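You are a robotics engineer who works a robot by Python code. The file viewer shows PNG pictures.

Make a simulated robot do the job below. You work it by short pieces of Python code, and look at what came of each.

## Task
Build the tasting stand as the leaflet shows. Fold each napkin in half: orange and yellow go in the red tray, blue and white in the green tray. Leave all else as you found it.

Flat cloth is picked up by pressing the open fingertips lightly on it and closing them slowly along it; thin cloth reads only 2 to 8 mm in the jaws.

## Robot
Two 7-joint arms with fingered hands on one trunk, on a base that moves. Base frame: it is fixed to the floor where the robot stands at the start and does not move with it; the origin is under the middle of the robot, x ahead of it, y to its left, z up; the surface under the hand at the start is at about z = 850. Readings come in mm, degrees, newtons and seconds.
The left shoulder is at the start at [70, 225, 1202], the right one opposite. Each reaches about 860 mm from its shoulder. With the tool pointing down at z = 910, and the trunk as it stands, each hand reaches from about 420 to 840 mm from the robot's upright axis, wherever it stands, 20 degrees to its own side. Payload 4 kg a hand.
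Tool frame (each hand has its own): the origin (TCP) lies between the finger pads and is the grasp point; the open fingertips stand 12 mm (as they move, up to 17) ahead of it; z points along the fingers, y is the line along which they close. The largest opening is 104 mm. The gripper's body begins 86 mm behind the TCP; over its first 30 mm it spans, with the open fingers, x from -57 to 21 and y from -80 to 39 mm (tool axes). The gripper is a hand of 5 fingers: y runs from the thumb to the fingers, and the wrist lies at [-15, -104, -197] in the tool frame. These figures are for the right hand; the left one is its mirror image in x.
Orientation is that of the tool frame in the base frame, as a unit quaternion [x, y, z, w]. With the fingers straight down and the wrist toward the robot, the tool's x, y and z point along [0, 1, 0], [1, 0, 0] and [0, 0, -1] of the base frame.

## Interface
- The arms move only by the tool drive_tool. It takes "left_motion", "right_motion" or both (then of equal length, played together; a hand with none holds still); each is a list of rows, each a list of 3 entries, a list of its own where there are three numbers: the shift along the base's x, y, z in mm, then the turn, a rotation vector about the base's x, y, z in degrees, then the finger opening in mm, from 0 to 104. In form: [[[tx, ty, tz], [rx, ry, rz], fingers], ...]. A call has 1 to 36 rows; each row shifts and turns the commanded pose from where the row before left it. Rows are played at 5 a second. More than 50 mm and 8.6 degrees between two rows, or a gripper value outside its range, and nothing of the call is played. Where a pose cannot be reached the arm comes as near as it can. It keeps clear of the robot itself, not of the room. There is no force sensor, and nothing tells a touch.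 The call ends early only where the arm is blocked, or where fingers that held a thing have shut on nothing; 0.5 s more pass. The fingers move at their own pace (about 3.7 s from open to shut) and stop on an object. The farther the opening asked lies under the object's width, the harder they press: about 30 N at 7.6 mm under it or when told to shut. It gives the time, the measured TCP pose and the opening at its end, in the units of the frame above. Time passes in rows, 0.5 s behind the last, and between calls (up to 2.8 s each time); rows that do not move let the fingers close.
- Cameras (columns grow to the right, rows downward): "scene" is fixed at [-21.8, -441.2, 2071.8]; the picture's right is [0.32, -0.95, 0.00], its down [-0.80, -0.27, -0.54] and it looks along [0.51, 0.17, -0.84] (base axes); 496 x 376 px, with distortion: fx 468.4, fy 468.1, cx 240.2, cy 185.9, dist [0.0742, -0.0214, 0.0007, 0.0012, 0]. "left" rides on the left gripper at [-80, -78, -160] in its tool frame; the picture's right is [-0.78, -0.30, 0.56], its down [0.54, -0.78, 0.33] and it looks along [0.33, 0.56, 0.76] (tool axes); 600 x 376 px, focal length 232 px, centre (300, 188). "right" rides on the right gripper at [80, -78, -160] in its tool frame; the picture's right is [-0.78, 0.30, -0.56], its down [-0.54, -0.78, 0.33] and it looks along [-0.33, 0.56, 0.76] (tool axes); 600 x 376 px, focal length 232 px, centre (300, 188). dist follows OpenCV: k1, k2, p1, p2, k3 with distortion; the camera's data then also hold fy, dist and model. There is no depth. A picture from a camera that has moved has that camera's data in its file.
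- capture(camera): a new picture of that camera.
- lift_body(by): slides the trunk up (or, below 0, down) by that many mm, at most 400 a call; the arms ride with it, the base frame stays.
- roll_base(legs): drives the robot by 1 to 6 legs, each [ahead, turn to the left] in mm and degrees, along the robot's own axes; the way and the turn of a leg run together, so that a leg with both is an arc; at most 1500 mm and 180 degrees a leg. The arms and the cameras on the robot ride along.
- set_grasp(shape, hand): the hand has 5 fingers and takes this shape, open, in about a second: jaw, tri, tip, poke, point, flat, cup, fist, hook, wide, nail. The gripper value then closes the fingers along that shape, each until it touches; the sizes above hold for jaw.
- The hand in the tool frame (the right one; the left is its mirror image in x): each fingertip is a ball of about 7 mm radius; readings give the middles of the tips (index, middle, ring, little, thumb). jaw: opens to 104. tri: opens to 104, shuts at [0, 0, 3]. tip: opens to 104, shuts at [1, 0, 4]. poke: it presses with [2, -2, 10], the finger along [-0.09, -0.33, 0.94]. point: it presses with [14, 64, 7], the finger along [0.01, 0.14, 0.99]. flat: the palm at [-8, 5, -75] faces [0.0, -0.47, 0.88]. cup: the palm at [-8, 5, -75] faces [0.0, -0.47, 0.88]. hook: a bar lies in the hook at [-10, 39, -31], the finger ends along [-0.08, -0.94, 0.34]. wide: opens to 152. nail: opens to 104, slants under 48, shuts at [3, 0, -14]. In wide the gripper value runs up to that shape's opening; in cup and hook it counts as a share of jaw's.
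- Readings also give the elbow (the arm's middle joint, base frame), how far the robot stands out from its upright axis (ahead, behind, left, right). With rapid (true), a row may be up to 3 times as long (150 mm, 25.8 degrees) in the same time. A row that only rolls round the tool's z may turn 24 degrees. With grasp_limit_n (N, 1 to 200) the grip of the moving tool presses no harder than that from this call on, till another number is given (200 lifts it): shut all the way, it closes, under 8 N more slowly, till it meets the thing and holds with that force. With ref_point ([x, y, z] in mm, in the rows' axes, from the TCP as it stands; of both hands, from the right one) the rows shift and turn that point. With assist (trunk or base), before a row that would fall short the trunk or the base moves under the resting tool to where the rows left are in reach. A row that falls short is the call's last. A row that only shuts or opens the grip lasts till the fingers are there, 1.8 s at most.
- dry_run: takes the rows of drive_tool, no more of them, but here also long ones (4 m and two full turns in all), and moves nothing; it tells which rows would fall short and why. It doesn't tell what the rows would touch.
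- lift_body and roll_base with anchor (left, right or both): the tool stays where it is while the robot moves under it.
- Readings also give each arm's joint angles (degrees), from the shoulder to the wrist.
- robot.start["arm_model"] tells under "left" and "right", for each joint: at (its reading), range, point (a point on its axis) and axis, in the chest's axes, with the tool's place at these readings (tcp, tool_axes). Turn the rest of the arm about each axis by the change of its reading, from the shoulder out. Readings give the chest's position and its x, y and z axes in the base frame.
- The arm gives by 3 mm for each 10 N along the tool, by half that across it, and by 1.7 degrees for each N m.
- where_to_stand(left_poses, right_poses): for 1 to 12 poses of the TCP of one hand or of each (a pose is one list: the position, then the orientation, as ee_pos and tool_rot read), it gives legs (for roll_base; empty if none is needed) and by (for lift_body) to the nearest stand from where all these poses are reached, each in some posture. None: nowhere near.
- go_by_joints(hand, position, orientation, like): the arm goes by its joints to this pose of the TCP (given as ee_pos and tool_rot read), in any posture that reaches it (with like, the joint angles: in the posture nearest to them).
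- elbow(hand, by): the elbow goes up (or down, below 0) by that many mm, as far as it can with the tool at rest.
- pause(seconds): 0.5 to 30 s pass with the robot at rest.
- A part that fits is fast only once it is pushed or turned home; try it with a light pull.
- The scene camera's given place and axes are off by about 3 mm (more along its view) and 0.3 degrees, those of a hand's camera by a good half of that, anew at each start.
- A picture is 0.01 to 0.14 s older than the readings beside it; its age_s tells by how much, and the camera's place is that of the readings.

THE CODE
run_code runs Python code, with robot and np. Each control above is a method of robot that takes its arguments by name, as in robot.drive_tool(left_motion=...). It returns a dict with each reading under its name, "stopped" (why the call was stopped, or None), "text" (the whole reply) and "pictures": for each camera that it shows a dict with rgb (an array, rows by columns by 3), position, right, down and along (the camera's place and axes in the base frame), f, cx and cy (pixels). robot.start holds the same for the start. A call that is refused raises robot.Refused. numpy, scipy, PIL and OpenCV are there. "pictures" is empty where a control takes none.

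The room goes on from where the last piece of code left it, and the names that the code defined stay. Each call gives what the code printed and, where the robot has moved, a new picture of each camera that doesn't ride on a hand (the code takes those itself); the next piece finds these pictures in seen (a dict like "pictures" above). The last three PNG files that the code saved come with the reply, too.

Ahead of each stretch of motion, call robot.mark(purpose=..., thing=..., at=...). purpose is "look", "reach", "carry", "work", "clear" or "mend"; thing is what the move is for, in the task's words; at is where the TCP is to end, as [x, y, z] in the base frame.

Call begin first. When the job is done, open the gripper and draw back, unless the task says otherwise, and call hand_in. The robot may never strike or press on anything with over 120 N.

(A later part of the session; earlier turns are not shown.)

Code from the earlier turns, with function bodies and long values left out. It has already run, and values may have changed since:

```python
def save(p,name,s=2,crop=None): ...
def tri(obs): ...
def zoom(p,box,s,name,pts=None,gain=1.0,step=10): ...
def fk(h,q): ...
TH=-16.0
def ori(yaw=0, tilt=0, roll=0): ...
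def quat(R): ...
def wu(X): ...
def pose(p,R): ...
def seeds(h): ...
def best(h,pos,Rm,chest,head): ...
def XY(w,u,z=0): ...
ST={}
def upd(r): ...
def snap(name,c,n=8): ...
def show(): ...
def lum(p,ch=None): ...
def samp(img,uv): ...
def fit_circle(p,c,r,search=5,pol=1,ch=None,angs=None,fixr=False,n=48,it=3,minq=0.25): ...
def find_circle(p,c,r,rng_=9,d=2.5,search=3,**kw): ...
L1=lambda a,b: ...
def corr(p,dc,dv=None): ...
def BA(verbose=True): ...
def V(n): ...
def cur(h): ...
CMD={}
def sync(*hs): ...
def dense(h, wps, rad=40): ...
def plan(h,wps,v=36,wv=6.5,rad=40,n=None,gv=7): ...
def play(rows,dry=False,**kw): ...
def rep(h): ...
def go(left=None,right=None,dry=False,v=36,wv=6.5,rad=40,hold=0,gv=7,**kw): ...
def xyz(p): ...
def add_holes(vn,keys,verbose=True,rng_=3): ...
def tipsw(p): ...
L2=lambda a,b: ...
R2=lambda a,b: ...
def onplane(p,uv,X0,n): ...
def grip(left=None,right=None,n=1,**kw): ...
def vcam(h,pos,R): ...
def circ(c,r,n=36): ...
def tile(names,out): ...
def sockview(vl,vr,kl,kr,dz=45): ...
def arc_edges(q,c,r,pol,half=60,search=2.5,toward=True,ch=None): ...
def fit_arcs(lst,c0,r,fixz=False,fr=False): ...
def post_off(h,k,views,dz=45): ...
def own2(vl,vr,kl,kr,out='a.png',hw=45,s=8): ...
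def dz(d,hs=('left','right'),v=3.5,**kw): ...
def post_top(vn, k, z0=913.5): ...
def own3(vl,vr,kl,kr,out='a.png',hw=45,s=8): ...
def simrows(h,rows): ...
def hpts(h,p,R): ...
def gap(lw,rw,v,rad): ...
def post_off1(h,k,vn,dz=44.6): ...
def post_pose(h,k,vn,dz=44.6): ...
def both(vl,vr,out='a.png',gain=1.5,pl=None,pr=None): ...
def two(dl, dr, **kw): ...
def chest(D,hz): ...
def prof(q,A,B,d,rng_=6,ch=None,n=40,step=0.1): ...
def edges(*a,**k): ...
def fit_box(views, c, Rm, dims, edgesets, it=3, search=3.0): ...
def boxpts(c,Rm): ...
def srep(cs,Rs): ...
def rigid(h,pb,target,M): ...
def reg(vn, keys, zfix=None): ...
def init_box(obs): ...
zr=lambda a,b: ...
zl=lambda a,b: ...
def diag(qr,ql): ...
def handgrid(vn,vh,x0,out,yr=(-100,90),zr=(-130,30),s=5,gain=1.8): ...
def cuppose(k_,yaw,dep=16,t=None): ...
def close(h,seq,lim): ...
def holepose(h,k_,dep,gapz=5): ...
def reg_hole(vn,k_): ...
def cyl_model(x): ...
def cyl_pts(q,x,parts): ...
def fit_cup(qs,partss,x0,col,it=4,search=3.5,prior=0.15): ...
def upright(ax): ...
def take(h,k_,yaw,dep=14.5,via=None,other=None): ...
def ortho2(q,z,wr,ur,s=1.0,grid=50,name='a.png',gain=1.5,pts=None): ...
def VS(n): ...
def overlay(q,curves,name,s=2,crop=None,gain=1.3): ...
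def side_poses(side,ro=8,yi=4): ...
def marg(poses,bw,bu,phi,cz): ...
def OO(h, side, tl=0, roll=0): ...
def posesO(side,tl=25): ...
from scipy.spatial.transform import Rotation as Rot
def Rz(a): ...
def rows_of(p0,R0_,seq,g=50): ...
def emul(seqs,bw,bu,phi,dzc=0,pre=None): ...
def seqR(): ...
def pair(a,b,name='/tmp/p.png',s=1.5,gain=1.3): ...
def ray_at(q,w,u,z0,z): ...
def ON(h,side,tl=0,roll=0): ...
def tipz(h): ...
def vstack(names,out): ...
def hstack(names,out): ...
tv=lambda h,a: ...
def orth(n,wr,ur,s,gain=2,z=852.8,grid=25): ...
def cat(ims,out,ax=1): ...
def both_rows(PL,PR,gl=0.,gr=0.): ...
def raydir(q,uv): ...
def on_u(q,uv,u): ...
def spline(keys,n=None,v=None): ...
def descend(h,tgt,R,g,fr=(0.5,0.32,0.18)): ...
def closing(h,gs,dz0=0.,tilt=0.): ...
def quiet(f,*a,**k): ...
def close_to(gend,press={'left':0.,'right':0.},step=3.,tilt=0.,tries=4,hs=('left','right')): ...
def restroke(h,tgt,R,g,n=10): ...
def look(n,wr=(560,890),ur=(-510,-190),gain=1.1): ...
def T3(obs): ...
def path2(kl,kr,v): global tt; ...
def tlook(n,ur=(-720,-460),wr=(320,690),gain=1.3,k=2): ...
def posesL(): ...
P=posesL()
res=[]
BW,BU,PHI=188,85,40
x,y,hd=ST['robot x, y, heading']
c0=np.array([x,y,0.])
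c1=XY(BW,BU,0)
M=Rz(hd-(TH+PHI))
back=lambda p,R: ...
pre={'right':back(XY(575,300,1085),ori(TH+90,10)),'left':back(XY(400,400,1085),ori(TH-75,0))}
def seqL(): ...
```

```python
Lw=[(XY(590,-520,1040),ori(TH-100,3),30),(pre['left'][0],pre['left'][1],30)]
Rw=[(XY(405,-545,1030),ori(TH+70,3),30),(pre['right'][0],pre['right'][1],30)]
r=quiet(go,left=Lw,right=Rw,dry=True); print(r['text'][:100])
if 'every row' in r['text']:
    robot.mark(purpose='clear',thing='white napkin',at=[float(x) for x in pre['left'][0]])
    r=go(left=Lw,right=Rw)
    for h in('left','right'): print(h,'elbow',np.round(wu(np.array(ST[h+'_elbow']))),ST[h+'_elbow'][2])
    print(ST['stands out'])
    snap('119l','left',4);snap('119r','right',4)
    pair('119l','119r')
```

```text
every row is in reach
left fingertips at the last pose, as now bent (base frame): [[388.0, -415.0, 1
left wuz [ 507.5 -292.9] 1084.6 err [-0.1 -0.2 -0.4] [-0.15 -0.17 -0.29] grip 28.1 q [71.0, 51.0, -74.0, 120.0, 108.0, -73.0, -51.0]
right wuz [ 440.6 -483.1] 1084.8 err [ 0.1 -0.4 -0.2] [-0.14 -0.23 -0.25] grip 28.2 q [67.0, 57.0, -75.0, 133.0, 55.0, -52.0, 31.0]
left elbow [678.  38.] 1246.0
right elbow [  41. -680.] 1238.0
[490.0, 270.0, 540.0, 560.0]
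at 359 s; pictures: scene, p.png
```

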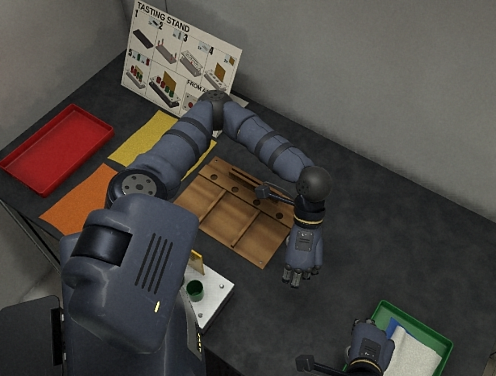

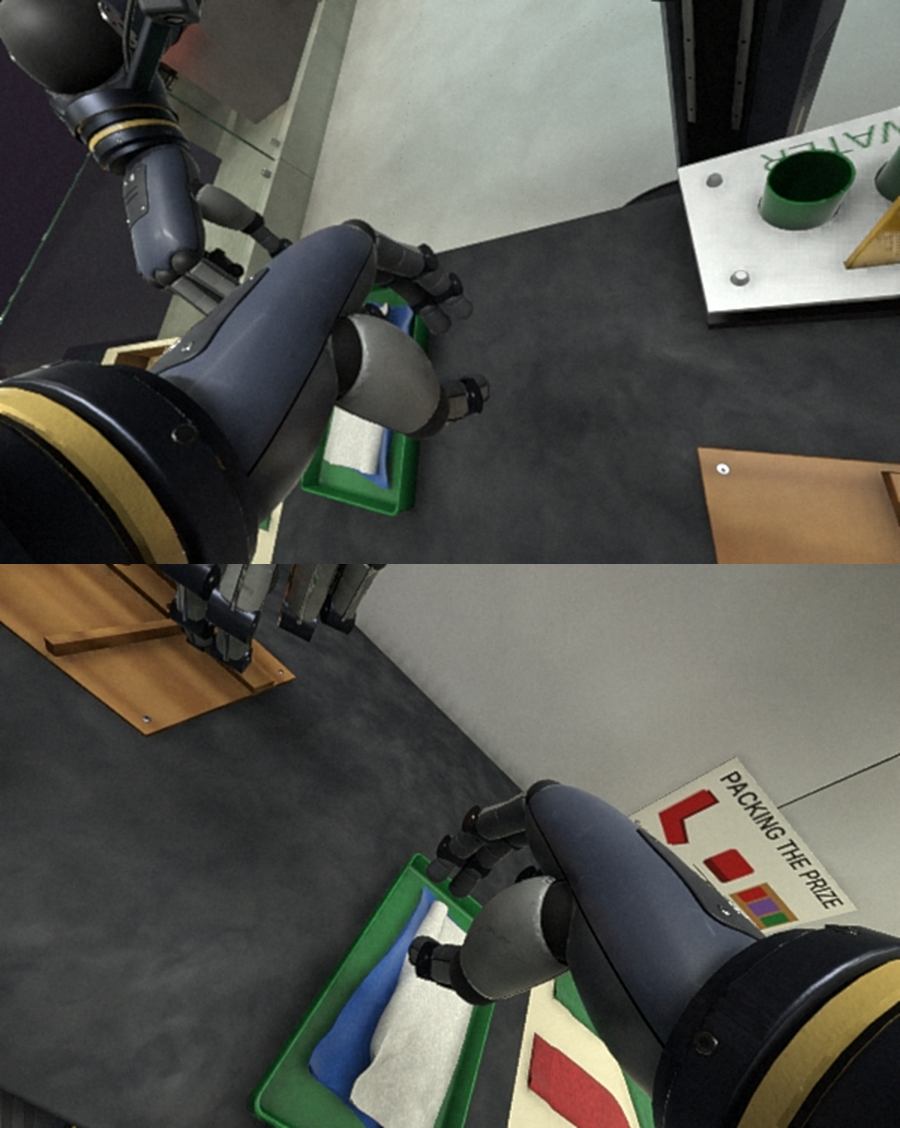

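```python
robot.mark(purpose='reach',thing='orange napkin',at=[float(x) for x in XY(400,400,1085)])
r=robot.roll_base(legs=[[-157,0],[0,80],[193,0]]); upd(r); sync()
print(r['stopped'],ST['robot x, y, heading'],np.round(wu(np.array(ST['robot x, y, heading'][:2]+[0]))))
rep('left');rep('right')
for h in('left','right'): print(h,'elbow',np.round(wu(np.array(ST[h+'_elbow']))),ST[h+'_elbow'][2])
snap('120l','left',4);snap('120r','right',4);snap('120s','scene',4)
pair('120l','120r')
cat([orth('120l',(280,880),(130,700),1.2,gain=1.3,grid=50),orth('120r',(280,880),(130,700),1.2,gain=1.3,grid=50)],'/tmp/b.png',1)
```

```text
None [205.6, 24.5, 22.9] [191.  80.]
left wuz [404.5 388. ] 1086.0 err [0. 0. 0.] [0. 0. 0.] grip 28.1 q [73.0, 51.0, -75.0, 120.0, 109.0, -72.0, -51.0]
right wuz [577.9 285.7] 1086.5 err [0. 0. 0.] [0. 0. 0.] grip 28.2 q [68.0, 57.0, -77.0, 133.0, 55.0, -52.0, 32.0]
left elbow [117. 623.] 1250.0
right elbow [ 696. -143.] 1242.0
at 365 s; pictures: scene, p.png, b.png
```

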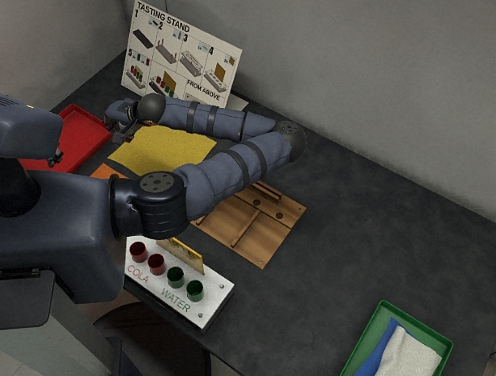

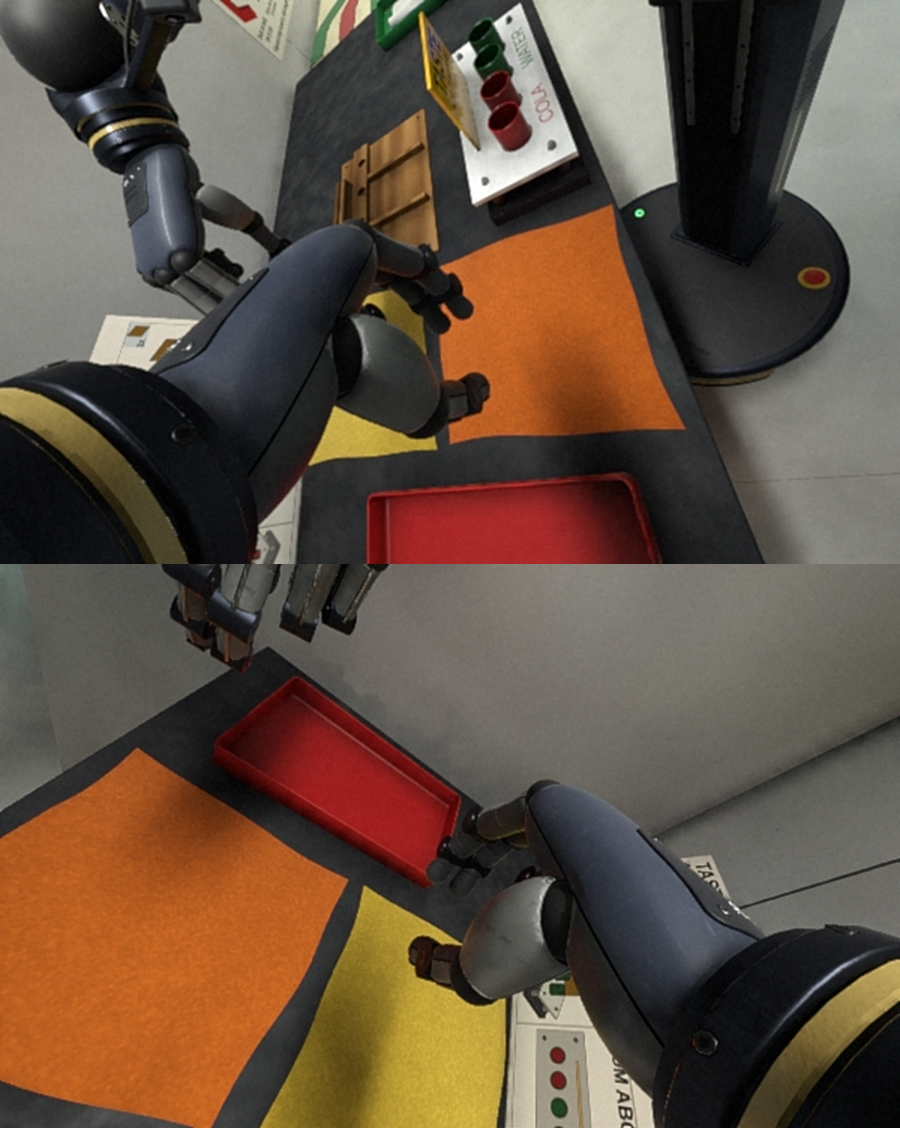

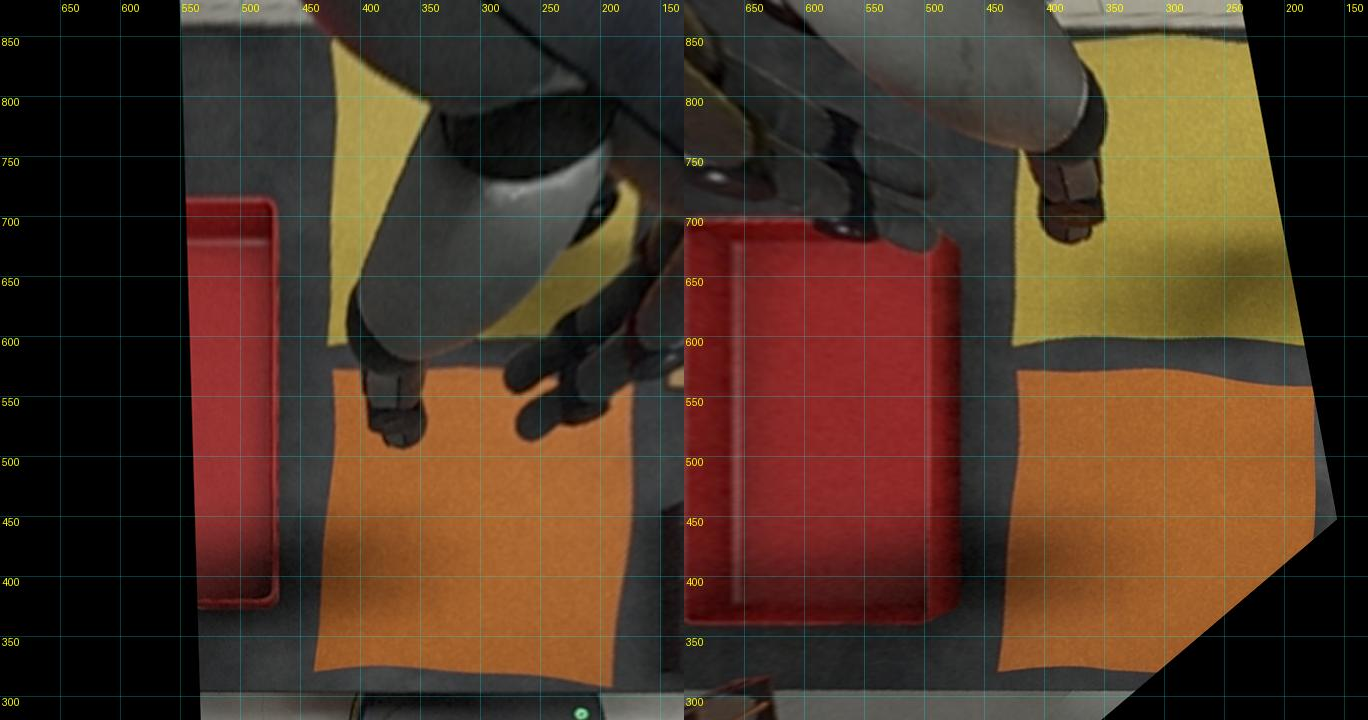

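```python
OY=-4
Lw=[(XY(352,330,940),ori(TH-90+OY,4),30),(XY(346,317,873),ori(TH-90+OY,5),30)]
Rw=[(XY(552,294,950),ori(TH+90+OY,6),30),(XY(546,294,873),ori(TH+90+OY,5),30)]
r=quiet(go,left=Lw,right=Rw,dry=True); print(r['text'][:100])
if 'every row' in r['text']:
    robot.mark(purpose='reach',thing='orange napkin',at=[float(x) for x in XY(346,317,864)])
    r=go(left=Lw,right=Rw)
    for h in('left','right'): print(h,'elbow',np.round(wu(np.array(ST[h+'_elbow']))),ST[h+'_elbow'][2])
    look(121,wr=(285,615),ur=(140,460),gain=1.3)
```

```text
every row is in reach
left fingertips at the last pose, as now bent (base frame): [[407.0, 193.0, 87
left wuz [348.1 319.4] 871.8 err [ 2.7  1.8 -1.2] [ 0.23  0.01 -0.06] grip 28.1 q [49.0, 45.0, -89.0, 112.0, 94.0, -60.0, -78.0]
right wuz [549.3 295.9] 871.5 err [ 3.7  0.9 -1.5] [-0.21  0.1   0.06] grip 28.4 q [44.0, 44.0, -86.0, 115.0, 22.0, -43.0, 40.0]
left elbow [113. 587.] 1148.0
right elbow [ 659. -110.] 1132.0
left wuz [348.1 319.4] 871.8 err [ 2.7  1.8 -1.2] [ 0.23  0.01 -0.06] grip 28.1 q [49.0, 45.0, -89.0, 112.0, 94.0, -60.0, -78.0]
left [870.2 869.8 867. ] [[-8.8, 22.4, 3.5], [9.3, 22.0, 3.8], [24.8, -7.1, -54.7], [35.6, -8.3, -62.1], [-0.1, -23.8, 2.8]]
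right wuz [549.3 295.9] 871.5 err [ 3.7  0.9 -1.5] [-0.21  0.1   0.06] grip 28.4 q [44.0, 44.0, -86.0, 115.0, 22.0, -43.0, 40.0]
right [869.3 869.4 866.9] [[8.2, 22.0, 4.0], [-9.1, 21.8, 3.9], [-24.7, -7.5, -55.0], [-35.8, -8.3, -62.1], [-0.2, -23.5, 2.7]]
at 368 s; pictures: scene, a.png, b.png
```

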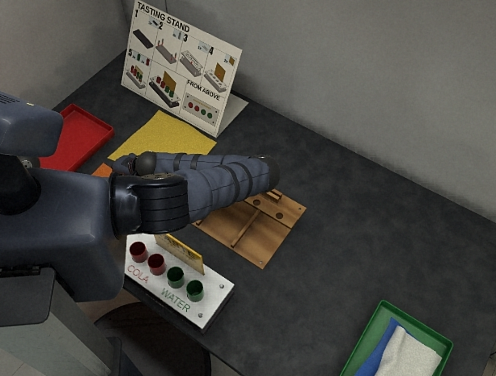

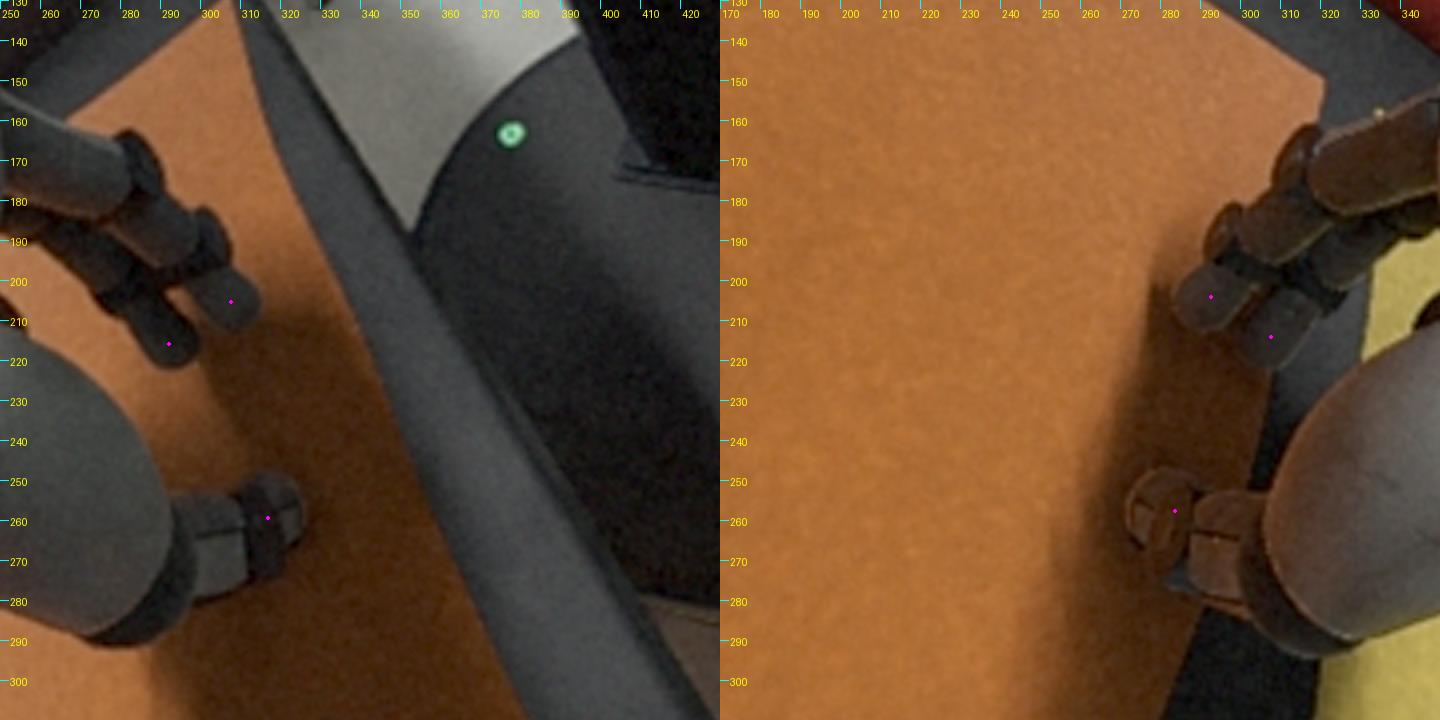

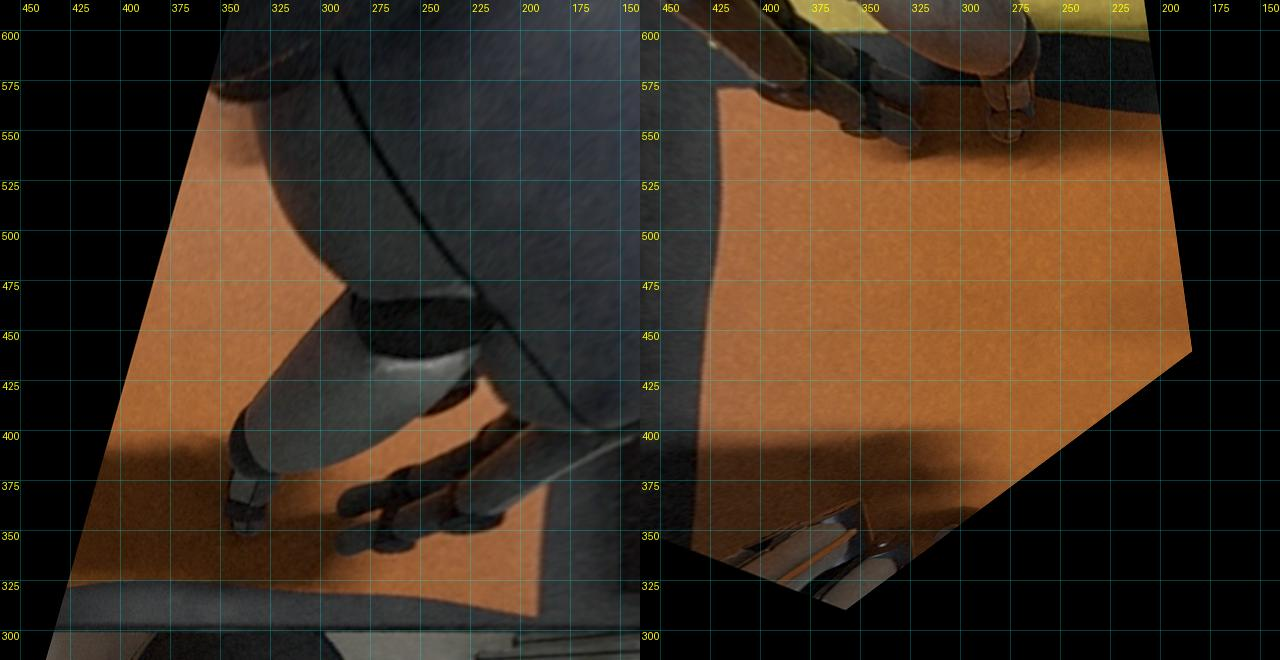

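```python
sync()
robot.mark(purpose='work',thing='orange napkin',at=[float(x) for x in XY(344,294,863.7)])
RL=ori(TH-90+OY,5); RR=ori(TH+90+OY,5)
dirU=np.array([np.sin(np.radians(-OY)),np.cos(np.radians(OY))])  # (w,u) of napkin's left direction
PL=[(XY(345,316,z),RL,30.) for z in(867,863.8)]+[(XY(*(np.array([345,316])-dirU*2.75*k),863.8),RL,30.) for k in range(1,9)]
PR=[(XY(543,294,z),RR,30.) for z in(867,863.4)]; PR+=[PR[-1]]*8
r=quiet(play,both_rows(PL,PR),grasp_limit_n=12); print(r['stopped'])
look(122,wr=(285,615),ur=(140,460),gain=1.5)
```

```text
None
left wuz [343.5 293.5] 864.0 err [-0.1 -0.6  0.2] [-0.2   0.2   0.05] grip 29.1 q [47.0, 43.0, -90.0, 113.0, 90.0, -58.0, -74.0]
left [862.6 862.2 860. ] [[-8.8, 22.4, 3.5], [9.3, 22.0, 3.8], [24.8, -7.1, -54.7], [35.6, -8.3, -62.1], [0.1, -20.0, 2.2]]
right wuz [542.5 293.8] 865.4 err [-0.5 -0.   2. ] [0.3  0.36 0.08] grip 29.8 q [43.0, 44.0, -86.0, 115.0, 20.0, -43.0, 41.0]
right [863.5 863.4 860.6] [[8.2, 22.0, 4.0], [-9.1, 21.8, 3.9], [-24.7, -7.5, -55.0], [-35.8, -8.3, -62.1], [-0.2, -23.5, 2.7]]
at 370 s; pictures: scene, a.png, b.png
```

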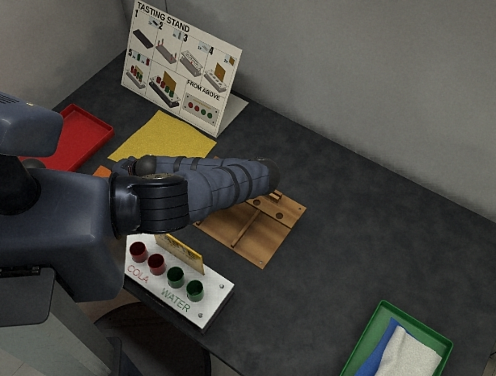

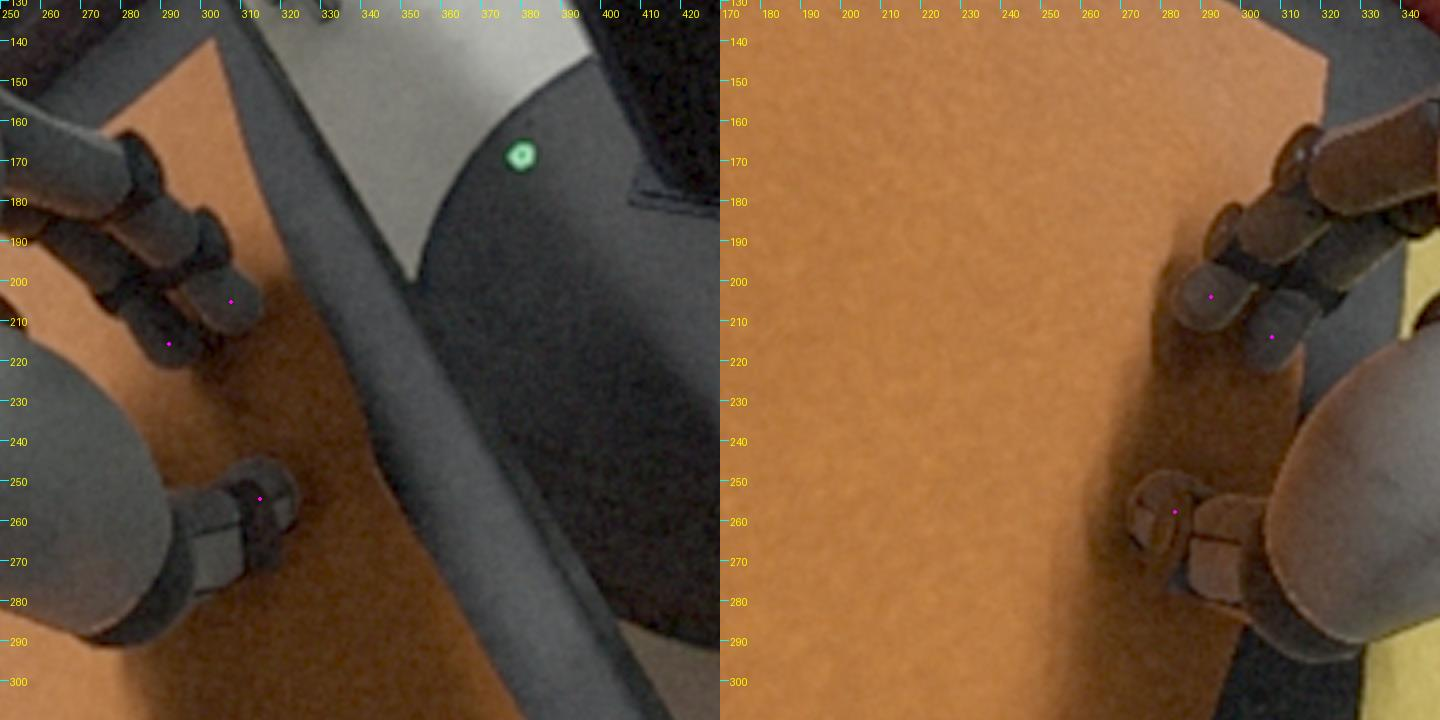

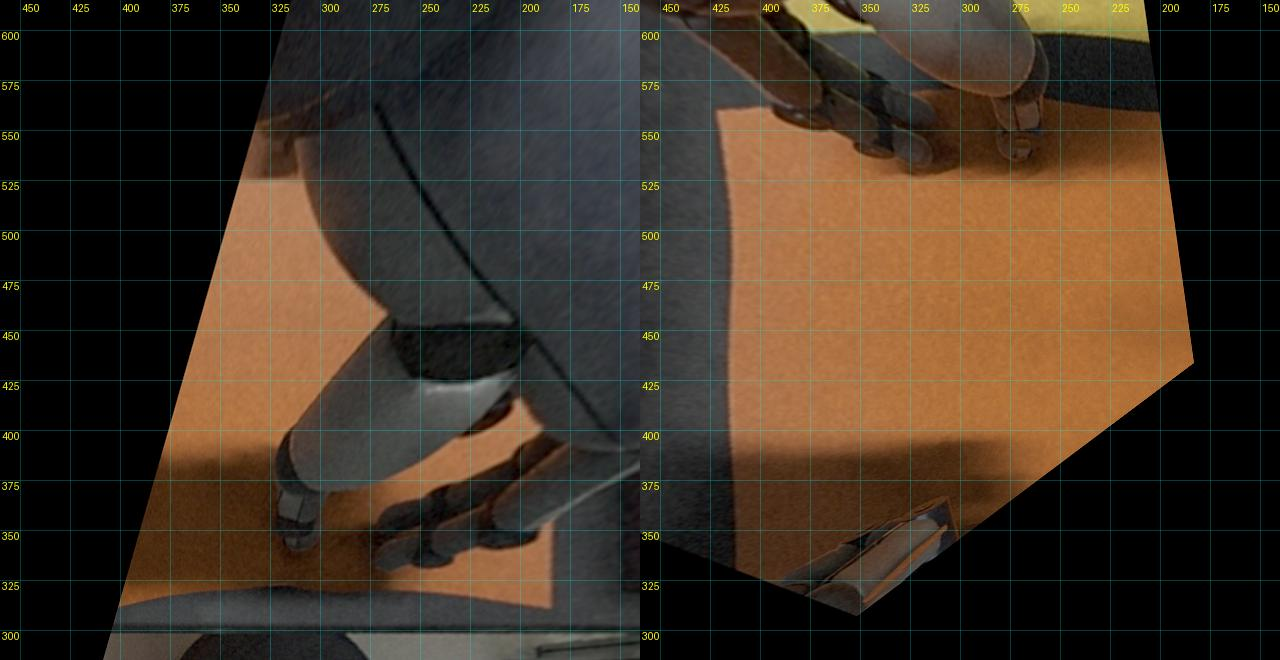

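```python
robot.mark(purpose='work',thing='orange napkin',at=[float(x) for x in XY(343,286,862.4)])
p0,R0_=CMD['left'][:2]
PL=[(p0+[0,0,-1.1],ori(TH-90+OY,2.2),30.)]+[(p0+XY(*(-dirU*1.5*k),-1.1-0.1*k),ori(TH-90+OY,2.2+0.25*k),g) for k,g in enumerate([26,23,20,17],1)]
r=quiet(play,{'left':rows_of(p0,R0_,PL)}); print(r['stopped'])
look(123,wr=(285,615),ur=(140,460),gain=1.7)
```

```text
None
left wuz [343.2 287.2] 862.6 err [-0.1 -0.9  0.3] [-0.37  0.2  -0.06] grip 15.3 q [47.0, 42.0, -91.0, 114.0, 87.0, -58.0, -71.0]
left [858.  859.4 859.8] [[-9.3, 15.8, 5.6], [9.3, 15.0, 4.1], [24.8, -7.1, -54.7], [35.6, -8.3, -62.1], [-1.1, -13.3, 2.0]]
right wuz [542.8 293.5] 865.1 err [-0.3 -0.4  1.7] [0.19 0.38 0.08] grip 30.4 q [43.0, 44.0, -86.0, 115.0, 20.0, -43.0, 41.0]
right [863.1 863.1 860.3] [[8.2, 22.0, 4.0], [-9.1, 21.8, 3.9], [-24.7, -7.5, -55.0], [-35.8, -8.3, -62.1], [-0.2, -23.5, 2.7]]
at 372 s; pictures: scene, a.png, b.png
```

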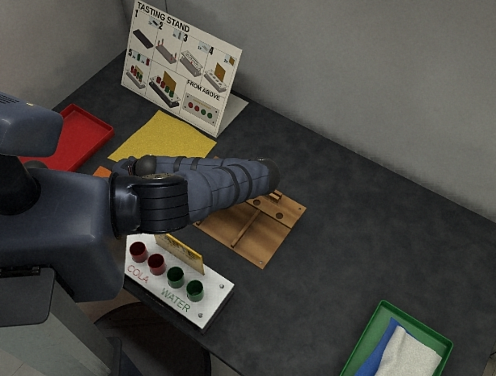

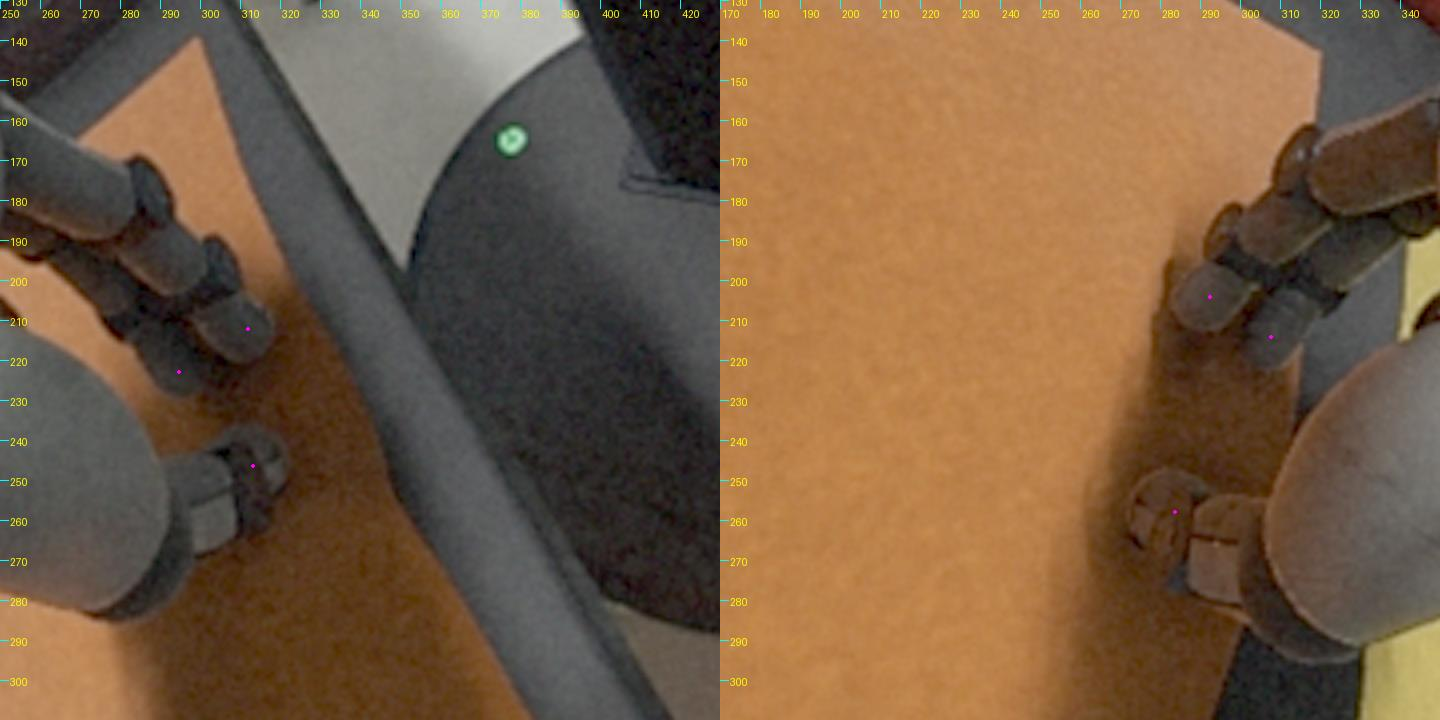

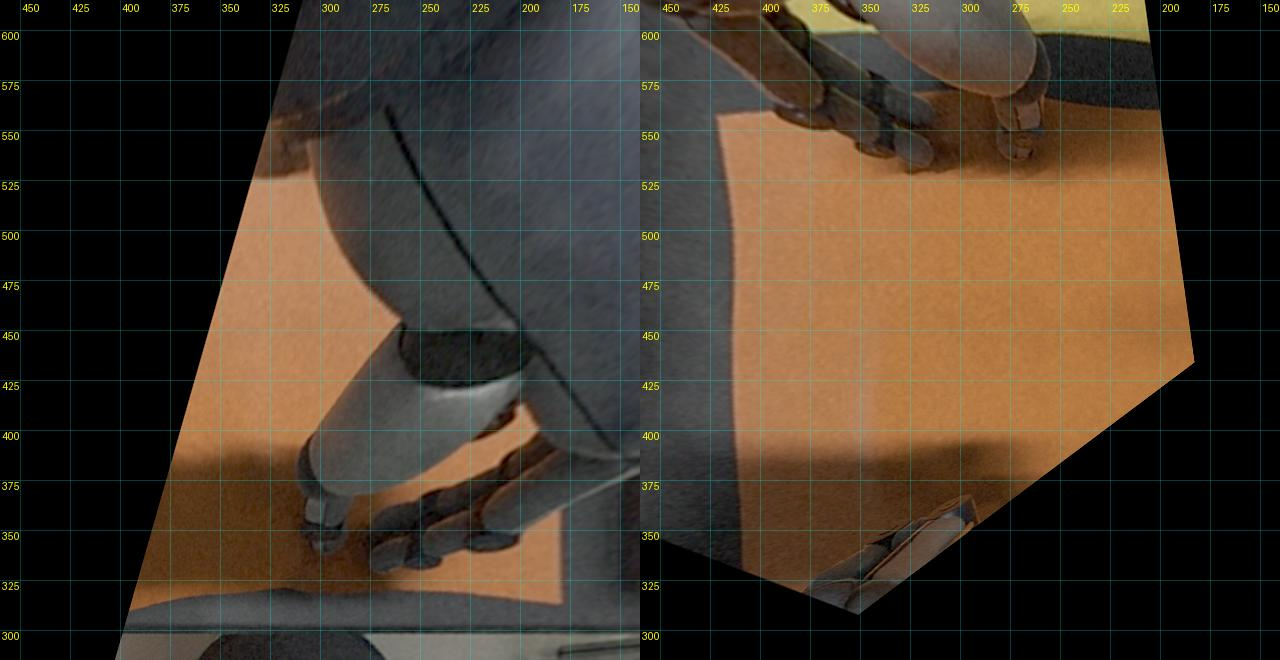

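```python
import inspect
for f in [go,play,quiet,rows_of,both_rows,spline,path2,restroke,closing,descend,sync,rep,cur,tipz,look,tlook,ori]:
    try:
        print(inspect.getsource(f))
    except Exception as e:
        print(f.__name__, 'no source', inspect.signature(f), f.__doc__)
print(CMD)
rep()
look(124,wr=(285,615),ur=(140,460))
```

```text
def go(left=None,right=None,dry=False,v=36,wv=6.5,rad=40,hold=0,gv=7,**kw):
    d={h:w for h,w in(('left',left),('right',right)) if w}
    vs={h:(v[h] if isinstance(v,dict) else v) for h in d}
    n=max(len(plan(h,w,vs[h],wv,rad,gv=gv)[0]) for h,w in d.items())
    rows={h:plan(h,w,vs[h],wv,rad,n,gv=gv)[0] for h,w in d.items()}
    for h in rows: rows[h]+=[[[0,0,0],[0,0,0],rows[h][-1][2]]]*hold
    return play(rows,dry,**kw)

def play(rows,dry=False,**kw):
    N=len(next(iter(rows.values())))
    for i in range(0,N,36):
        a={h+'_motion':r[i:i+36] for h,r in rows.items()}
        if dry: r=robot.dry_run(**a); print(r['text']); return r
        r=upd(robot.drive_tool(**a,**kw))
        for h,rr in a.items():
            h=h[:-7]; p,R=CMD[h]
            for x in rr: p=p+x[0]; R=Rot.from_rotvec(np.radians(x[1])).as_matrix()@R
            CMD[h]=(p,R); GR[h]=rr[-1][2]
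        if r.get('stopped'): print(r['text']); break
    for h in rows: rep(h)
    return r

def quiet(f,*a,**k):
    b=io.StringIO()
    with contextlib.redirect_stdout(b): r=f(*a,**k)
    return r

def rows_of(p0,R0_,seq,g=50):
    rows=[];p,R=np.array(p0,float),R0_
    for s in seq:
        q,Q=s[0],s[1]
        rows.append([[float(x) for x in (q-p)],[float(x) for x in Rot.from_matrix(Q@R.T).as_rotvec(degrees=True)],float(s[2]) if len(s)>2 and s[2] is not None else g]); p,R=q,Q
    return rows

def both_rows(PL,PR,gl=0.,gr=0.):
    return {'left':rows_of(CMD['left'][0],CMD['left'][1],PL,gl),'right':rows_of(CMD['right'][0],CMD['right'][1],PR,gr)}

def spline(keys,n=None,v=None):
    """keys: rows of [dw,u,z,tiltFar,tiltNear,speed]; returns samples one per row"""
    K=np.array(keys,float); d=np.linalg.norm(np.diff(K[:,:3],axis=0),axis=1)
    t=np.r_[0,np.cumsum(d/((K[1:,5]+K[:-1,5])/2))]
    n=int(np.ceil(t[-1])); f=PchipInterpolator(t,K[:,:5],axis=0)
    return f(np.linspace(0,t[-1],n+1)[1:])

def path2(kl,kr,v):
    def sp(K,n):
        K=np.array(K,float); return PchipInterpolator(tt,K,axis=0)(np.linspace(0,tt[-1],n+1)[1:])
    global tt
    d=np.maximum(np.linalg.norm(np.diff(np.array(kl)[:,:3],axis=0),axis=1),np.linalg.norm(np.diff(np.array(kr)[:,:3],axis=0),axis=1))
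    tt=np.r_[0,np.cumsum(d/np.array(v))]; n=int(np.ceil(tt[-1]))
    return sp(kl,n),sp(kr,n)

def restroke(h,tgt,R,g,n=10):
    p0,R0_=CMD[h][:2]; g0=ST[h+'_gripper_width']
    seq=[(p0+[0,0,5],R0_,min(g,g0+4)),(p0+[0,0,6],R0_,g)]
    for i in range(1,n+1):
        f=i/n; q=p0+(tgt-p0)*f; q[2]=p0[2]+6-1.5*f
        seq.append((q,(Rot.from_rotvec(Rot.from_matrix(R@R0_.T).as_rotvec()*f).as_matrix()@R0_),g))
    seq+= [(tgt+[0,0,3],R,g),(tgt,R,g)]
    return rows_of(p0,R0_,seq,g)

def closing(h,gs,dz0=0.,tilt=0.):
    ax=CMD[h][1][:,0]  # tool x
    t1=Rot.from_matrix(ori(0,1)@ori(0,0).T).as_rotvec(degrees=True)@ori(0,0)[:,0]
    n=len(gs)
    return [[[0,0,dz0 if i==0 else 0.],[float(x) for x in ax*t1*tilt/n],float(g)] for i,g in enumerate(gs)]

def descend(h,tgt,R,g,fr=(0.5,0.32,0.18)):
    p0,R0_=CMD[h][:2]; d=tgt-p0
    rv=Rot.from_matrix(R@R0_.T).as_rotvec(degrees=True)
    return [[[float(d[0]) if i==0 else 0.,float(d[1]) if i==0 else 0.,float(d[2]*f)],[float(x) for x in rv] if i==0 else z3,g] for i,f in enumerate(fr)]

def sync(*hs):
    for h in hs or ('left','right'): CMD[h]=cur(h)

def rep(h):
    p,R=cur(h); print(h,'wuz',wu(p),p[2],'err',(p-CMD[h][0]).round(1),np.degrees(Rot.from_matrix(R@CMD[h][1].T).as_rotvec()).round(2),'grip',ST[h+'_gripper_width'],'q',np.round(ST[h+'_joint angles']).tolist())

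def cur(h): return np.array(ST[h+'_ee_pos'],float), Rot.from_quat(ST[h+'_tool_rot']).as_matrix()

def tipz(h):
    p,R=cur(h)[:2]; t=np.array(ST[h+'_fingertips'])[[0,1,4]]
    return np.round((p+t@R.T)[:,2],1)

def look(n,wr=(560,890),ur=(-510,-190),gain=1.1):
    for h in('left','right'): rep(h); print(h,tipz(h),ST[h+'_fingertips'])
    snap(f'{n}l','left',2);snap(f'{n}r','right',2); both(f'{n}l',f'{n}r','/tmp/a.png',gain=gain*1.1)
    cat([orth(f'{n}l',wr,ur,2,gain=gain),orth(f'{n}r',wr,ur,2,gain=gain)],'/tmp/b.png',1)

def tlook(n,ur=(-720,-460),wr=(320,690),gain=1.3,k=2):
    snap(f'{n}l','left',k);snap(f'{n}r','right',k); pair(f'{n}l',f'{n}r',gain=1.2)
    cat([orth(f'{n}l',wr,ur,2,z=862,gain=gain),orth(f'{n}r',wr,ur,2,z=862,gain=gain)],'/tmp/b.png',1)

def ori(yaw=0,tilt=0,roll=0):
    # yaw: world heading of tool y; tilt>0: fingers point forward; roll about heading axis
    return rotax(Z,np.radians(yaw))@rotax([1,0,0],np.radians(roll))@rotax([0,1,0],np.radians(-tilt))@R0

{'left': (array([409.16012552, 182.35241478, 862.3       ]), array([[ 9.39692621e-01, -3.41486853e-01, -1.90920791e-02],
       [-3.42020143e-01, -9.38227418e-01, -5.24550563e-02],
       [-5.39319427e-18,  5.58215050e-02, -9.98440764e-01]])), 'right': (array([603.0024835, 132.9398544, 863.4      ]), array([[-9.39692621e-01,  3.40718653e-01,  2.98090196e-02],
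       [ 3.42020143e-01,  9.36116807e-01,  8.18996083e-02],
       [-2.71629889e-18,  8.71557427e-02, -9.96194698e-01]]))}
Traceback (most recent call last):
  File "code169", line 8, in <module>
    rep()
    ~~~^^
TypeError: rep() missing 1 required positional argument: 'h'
at 372 s; pictures: none, as the robot has not moved
```

```python
look(124,wr=(285,615),ur=(140,460))
print(OY,dirU)
```

```text
left wuz [343.2 287.2] 862.6 err [-0.1 -0.9  0.3] [-0.37  0.2  -0.06] grip 15.3 q [47.0, 42.0, -91.0, 114.0, 87.0, -58.0, -71.0]
left [858.  859.4 859.8] [[-9.3, 15.8, 5.6], [9.3, 15.0, 4.1], [24.8, -7.1, -54.7], [35.6, -8.3, -62.1], [-1.1, -13.3, 2.0]]
right wuz [542.8 293.5] 865.1 err [-0.3 -0.4  1.7] [0.19 0.38 0.08] grip 30.4 q [43.0, 44.0, -86.0, 115.0, 20.0, -43.0, 41.0]
right [863.1 863.1 860.3] [[8.2, 22.0, 4.0], [-9.1, 21.8, 3.9], [-24.7, -7.5, -55.0], [-35.8, -8.3, -62.1], [-0.2, -23.5, 2.7]]
-4 [0.06975647 0.99756405]
at 372 s; pictures: a.png, b.png
```

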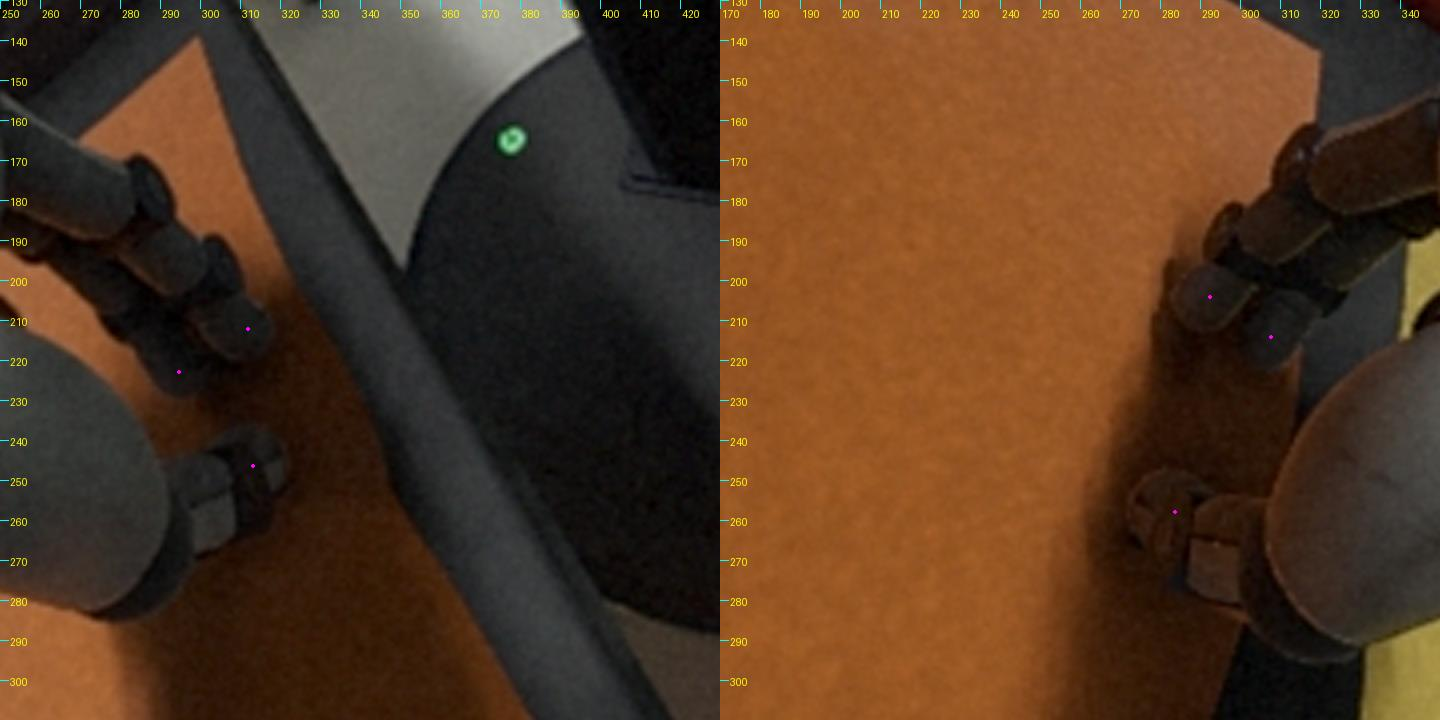

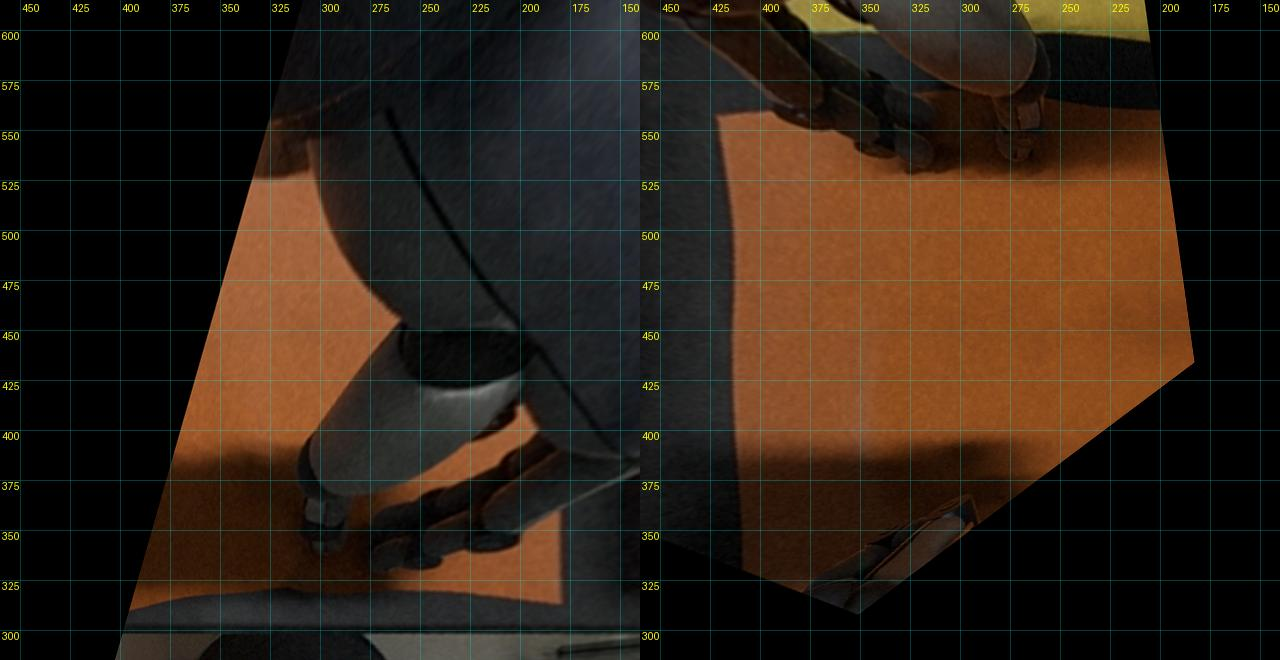

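```python
R=ori(TH+OY-90,0.3,0)
print(np.degrees(Rot.from_matrix(R@CMD['left'][1].T).as_rotvec()))
tgt=XY(344,296,861.2)
robot.mark(purpose='mend',thing='orange napkin',at=[float(x) for x in tgt])
r=play({'left':restroke('left',tgt,R,37,n=4)})
print(tipz('left'),ST['left_fingertips'])
look(125,wr=(285,615),ur=(140,460))
```

```text
[ 2.72510860e+00 -9.91858416e-01  8.08218356e-15]
left wuz [344.3 295.7] 862.8 err [ 0.2 -0.4  1.6] [-0.15  0.09 -0.04] grip 35.4 q [48.0, 42.0, -92.0, 115.0, 84.0, -59.0, -68.0]
[858.9 859.1 860.3] [[-9.0, 26.0, 4.1], [8.3, 26.3, 3.9], [24.8, -7.1, -54.7], [35.6, -8.3, -62.1], [0.2, -27.9, 2.3]]
left wuz [344.3 295.7] 862.8 err [ 0.2 -0.4  1.6] [-0.15  0.09 -0.04] grip 35.4 q [48.0, 42.0, -92.0, 115.0, 84.0, -59.0, -68.0]
left [858.9 859.1 860.3] [[-9.0, 26.0, 4.1], [8.3, 26.3, 3.9], [24.8, -7.1, -54.7], [35.6, -8.3, -62.1], [0.2, -27.9, 2.3]]
right wuz [542.8 293.6] 865.5 err [-0.3 -0.3  2.1] [0.17 0.27 0.07] grip 29.1 q [43.0, 44.0, -86.0, 115.0, 20.0, -43.0, 41.0]
right [863.5 863.5 860.7] [[8.2, 22.0, 4.0], [-9.1, 21.8, 3.9], [-24.7, -7.5, -55.0], [-35.8, -8.3, -62.1], [-0.2, -23.5, 2.7]]
at 374 s; pictures: scene, a.png, b.png
```

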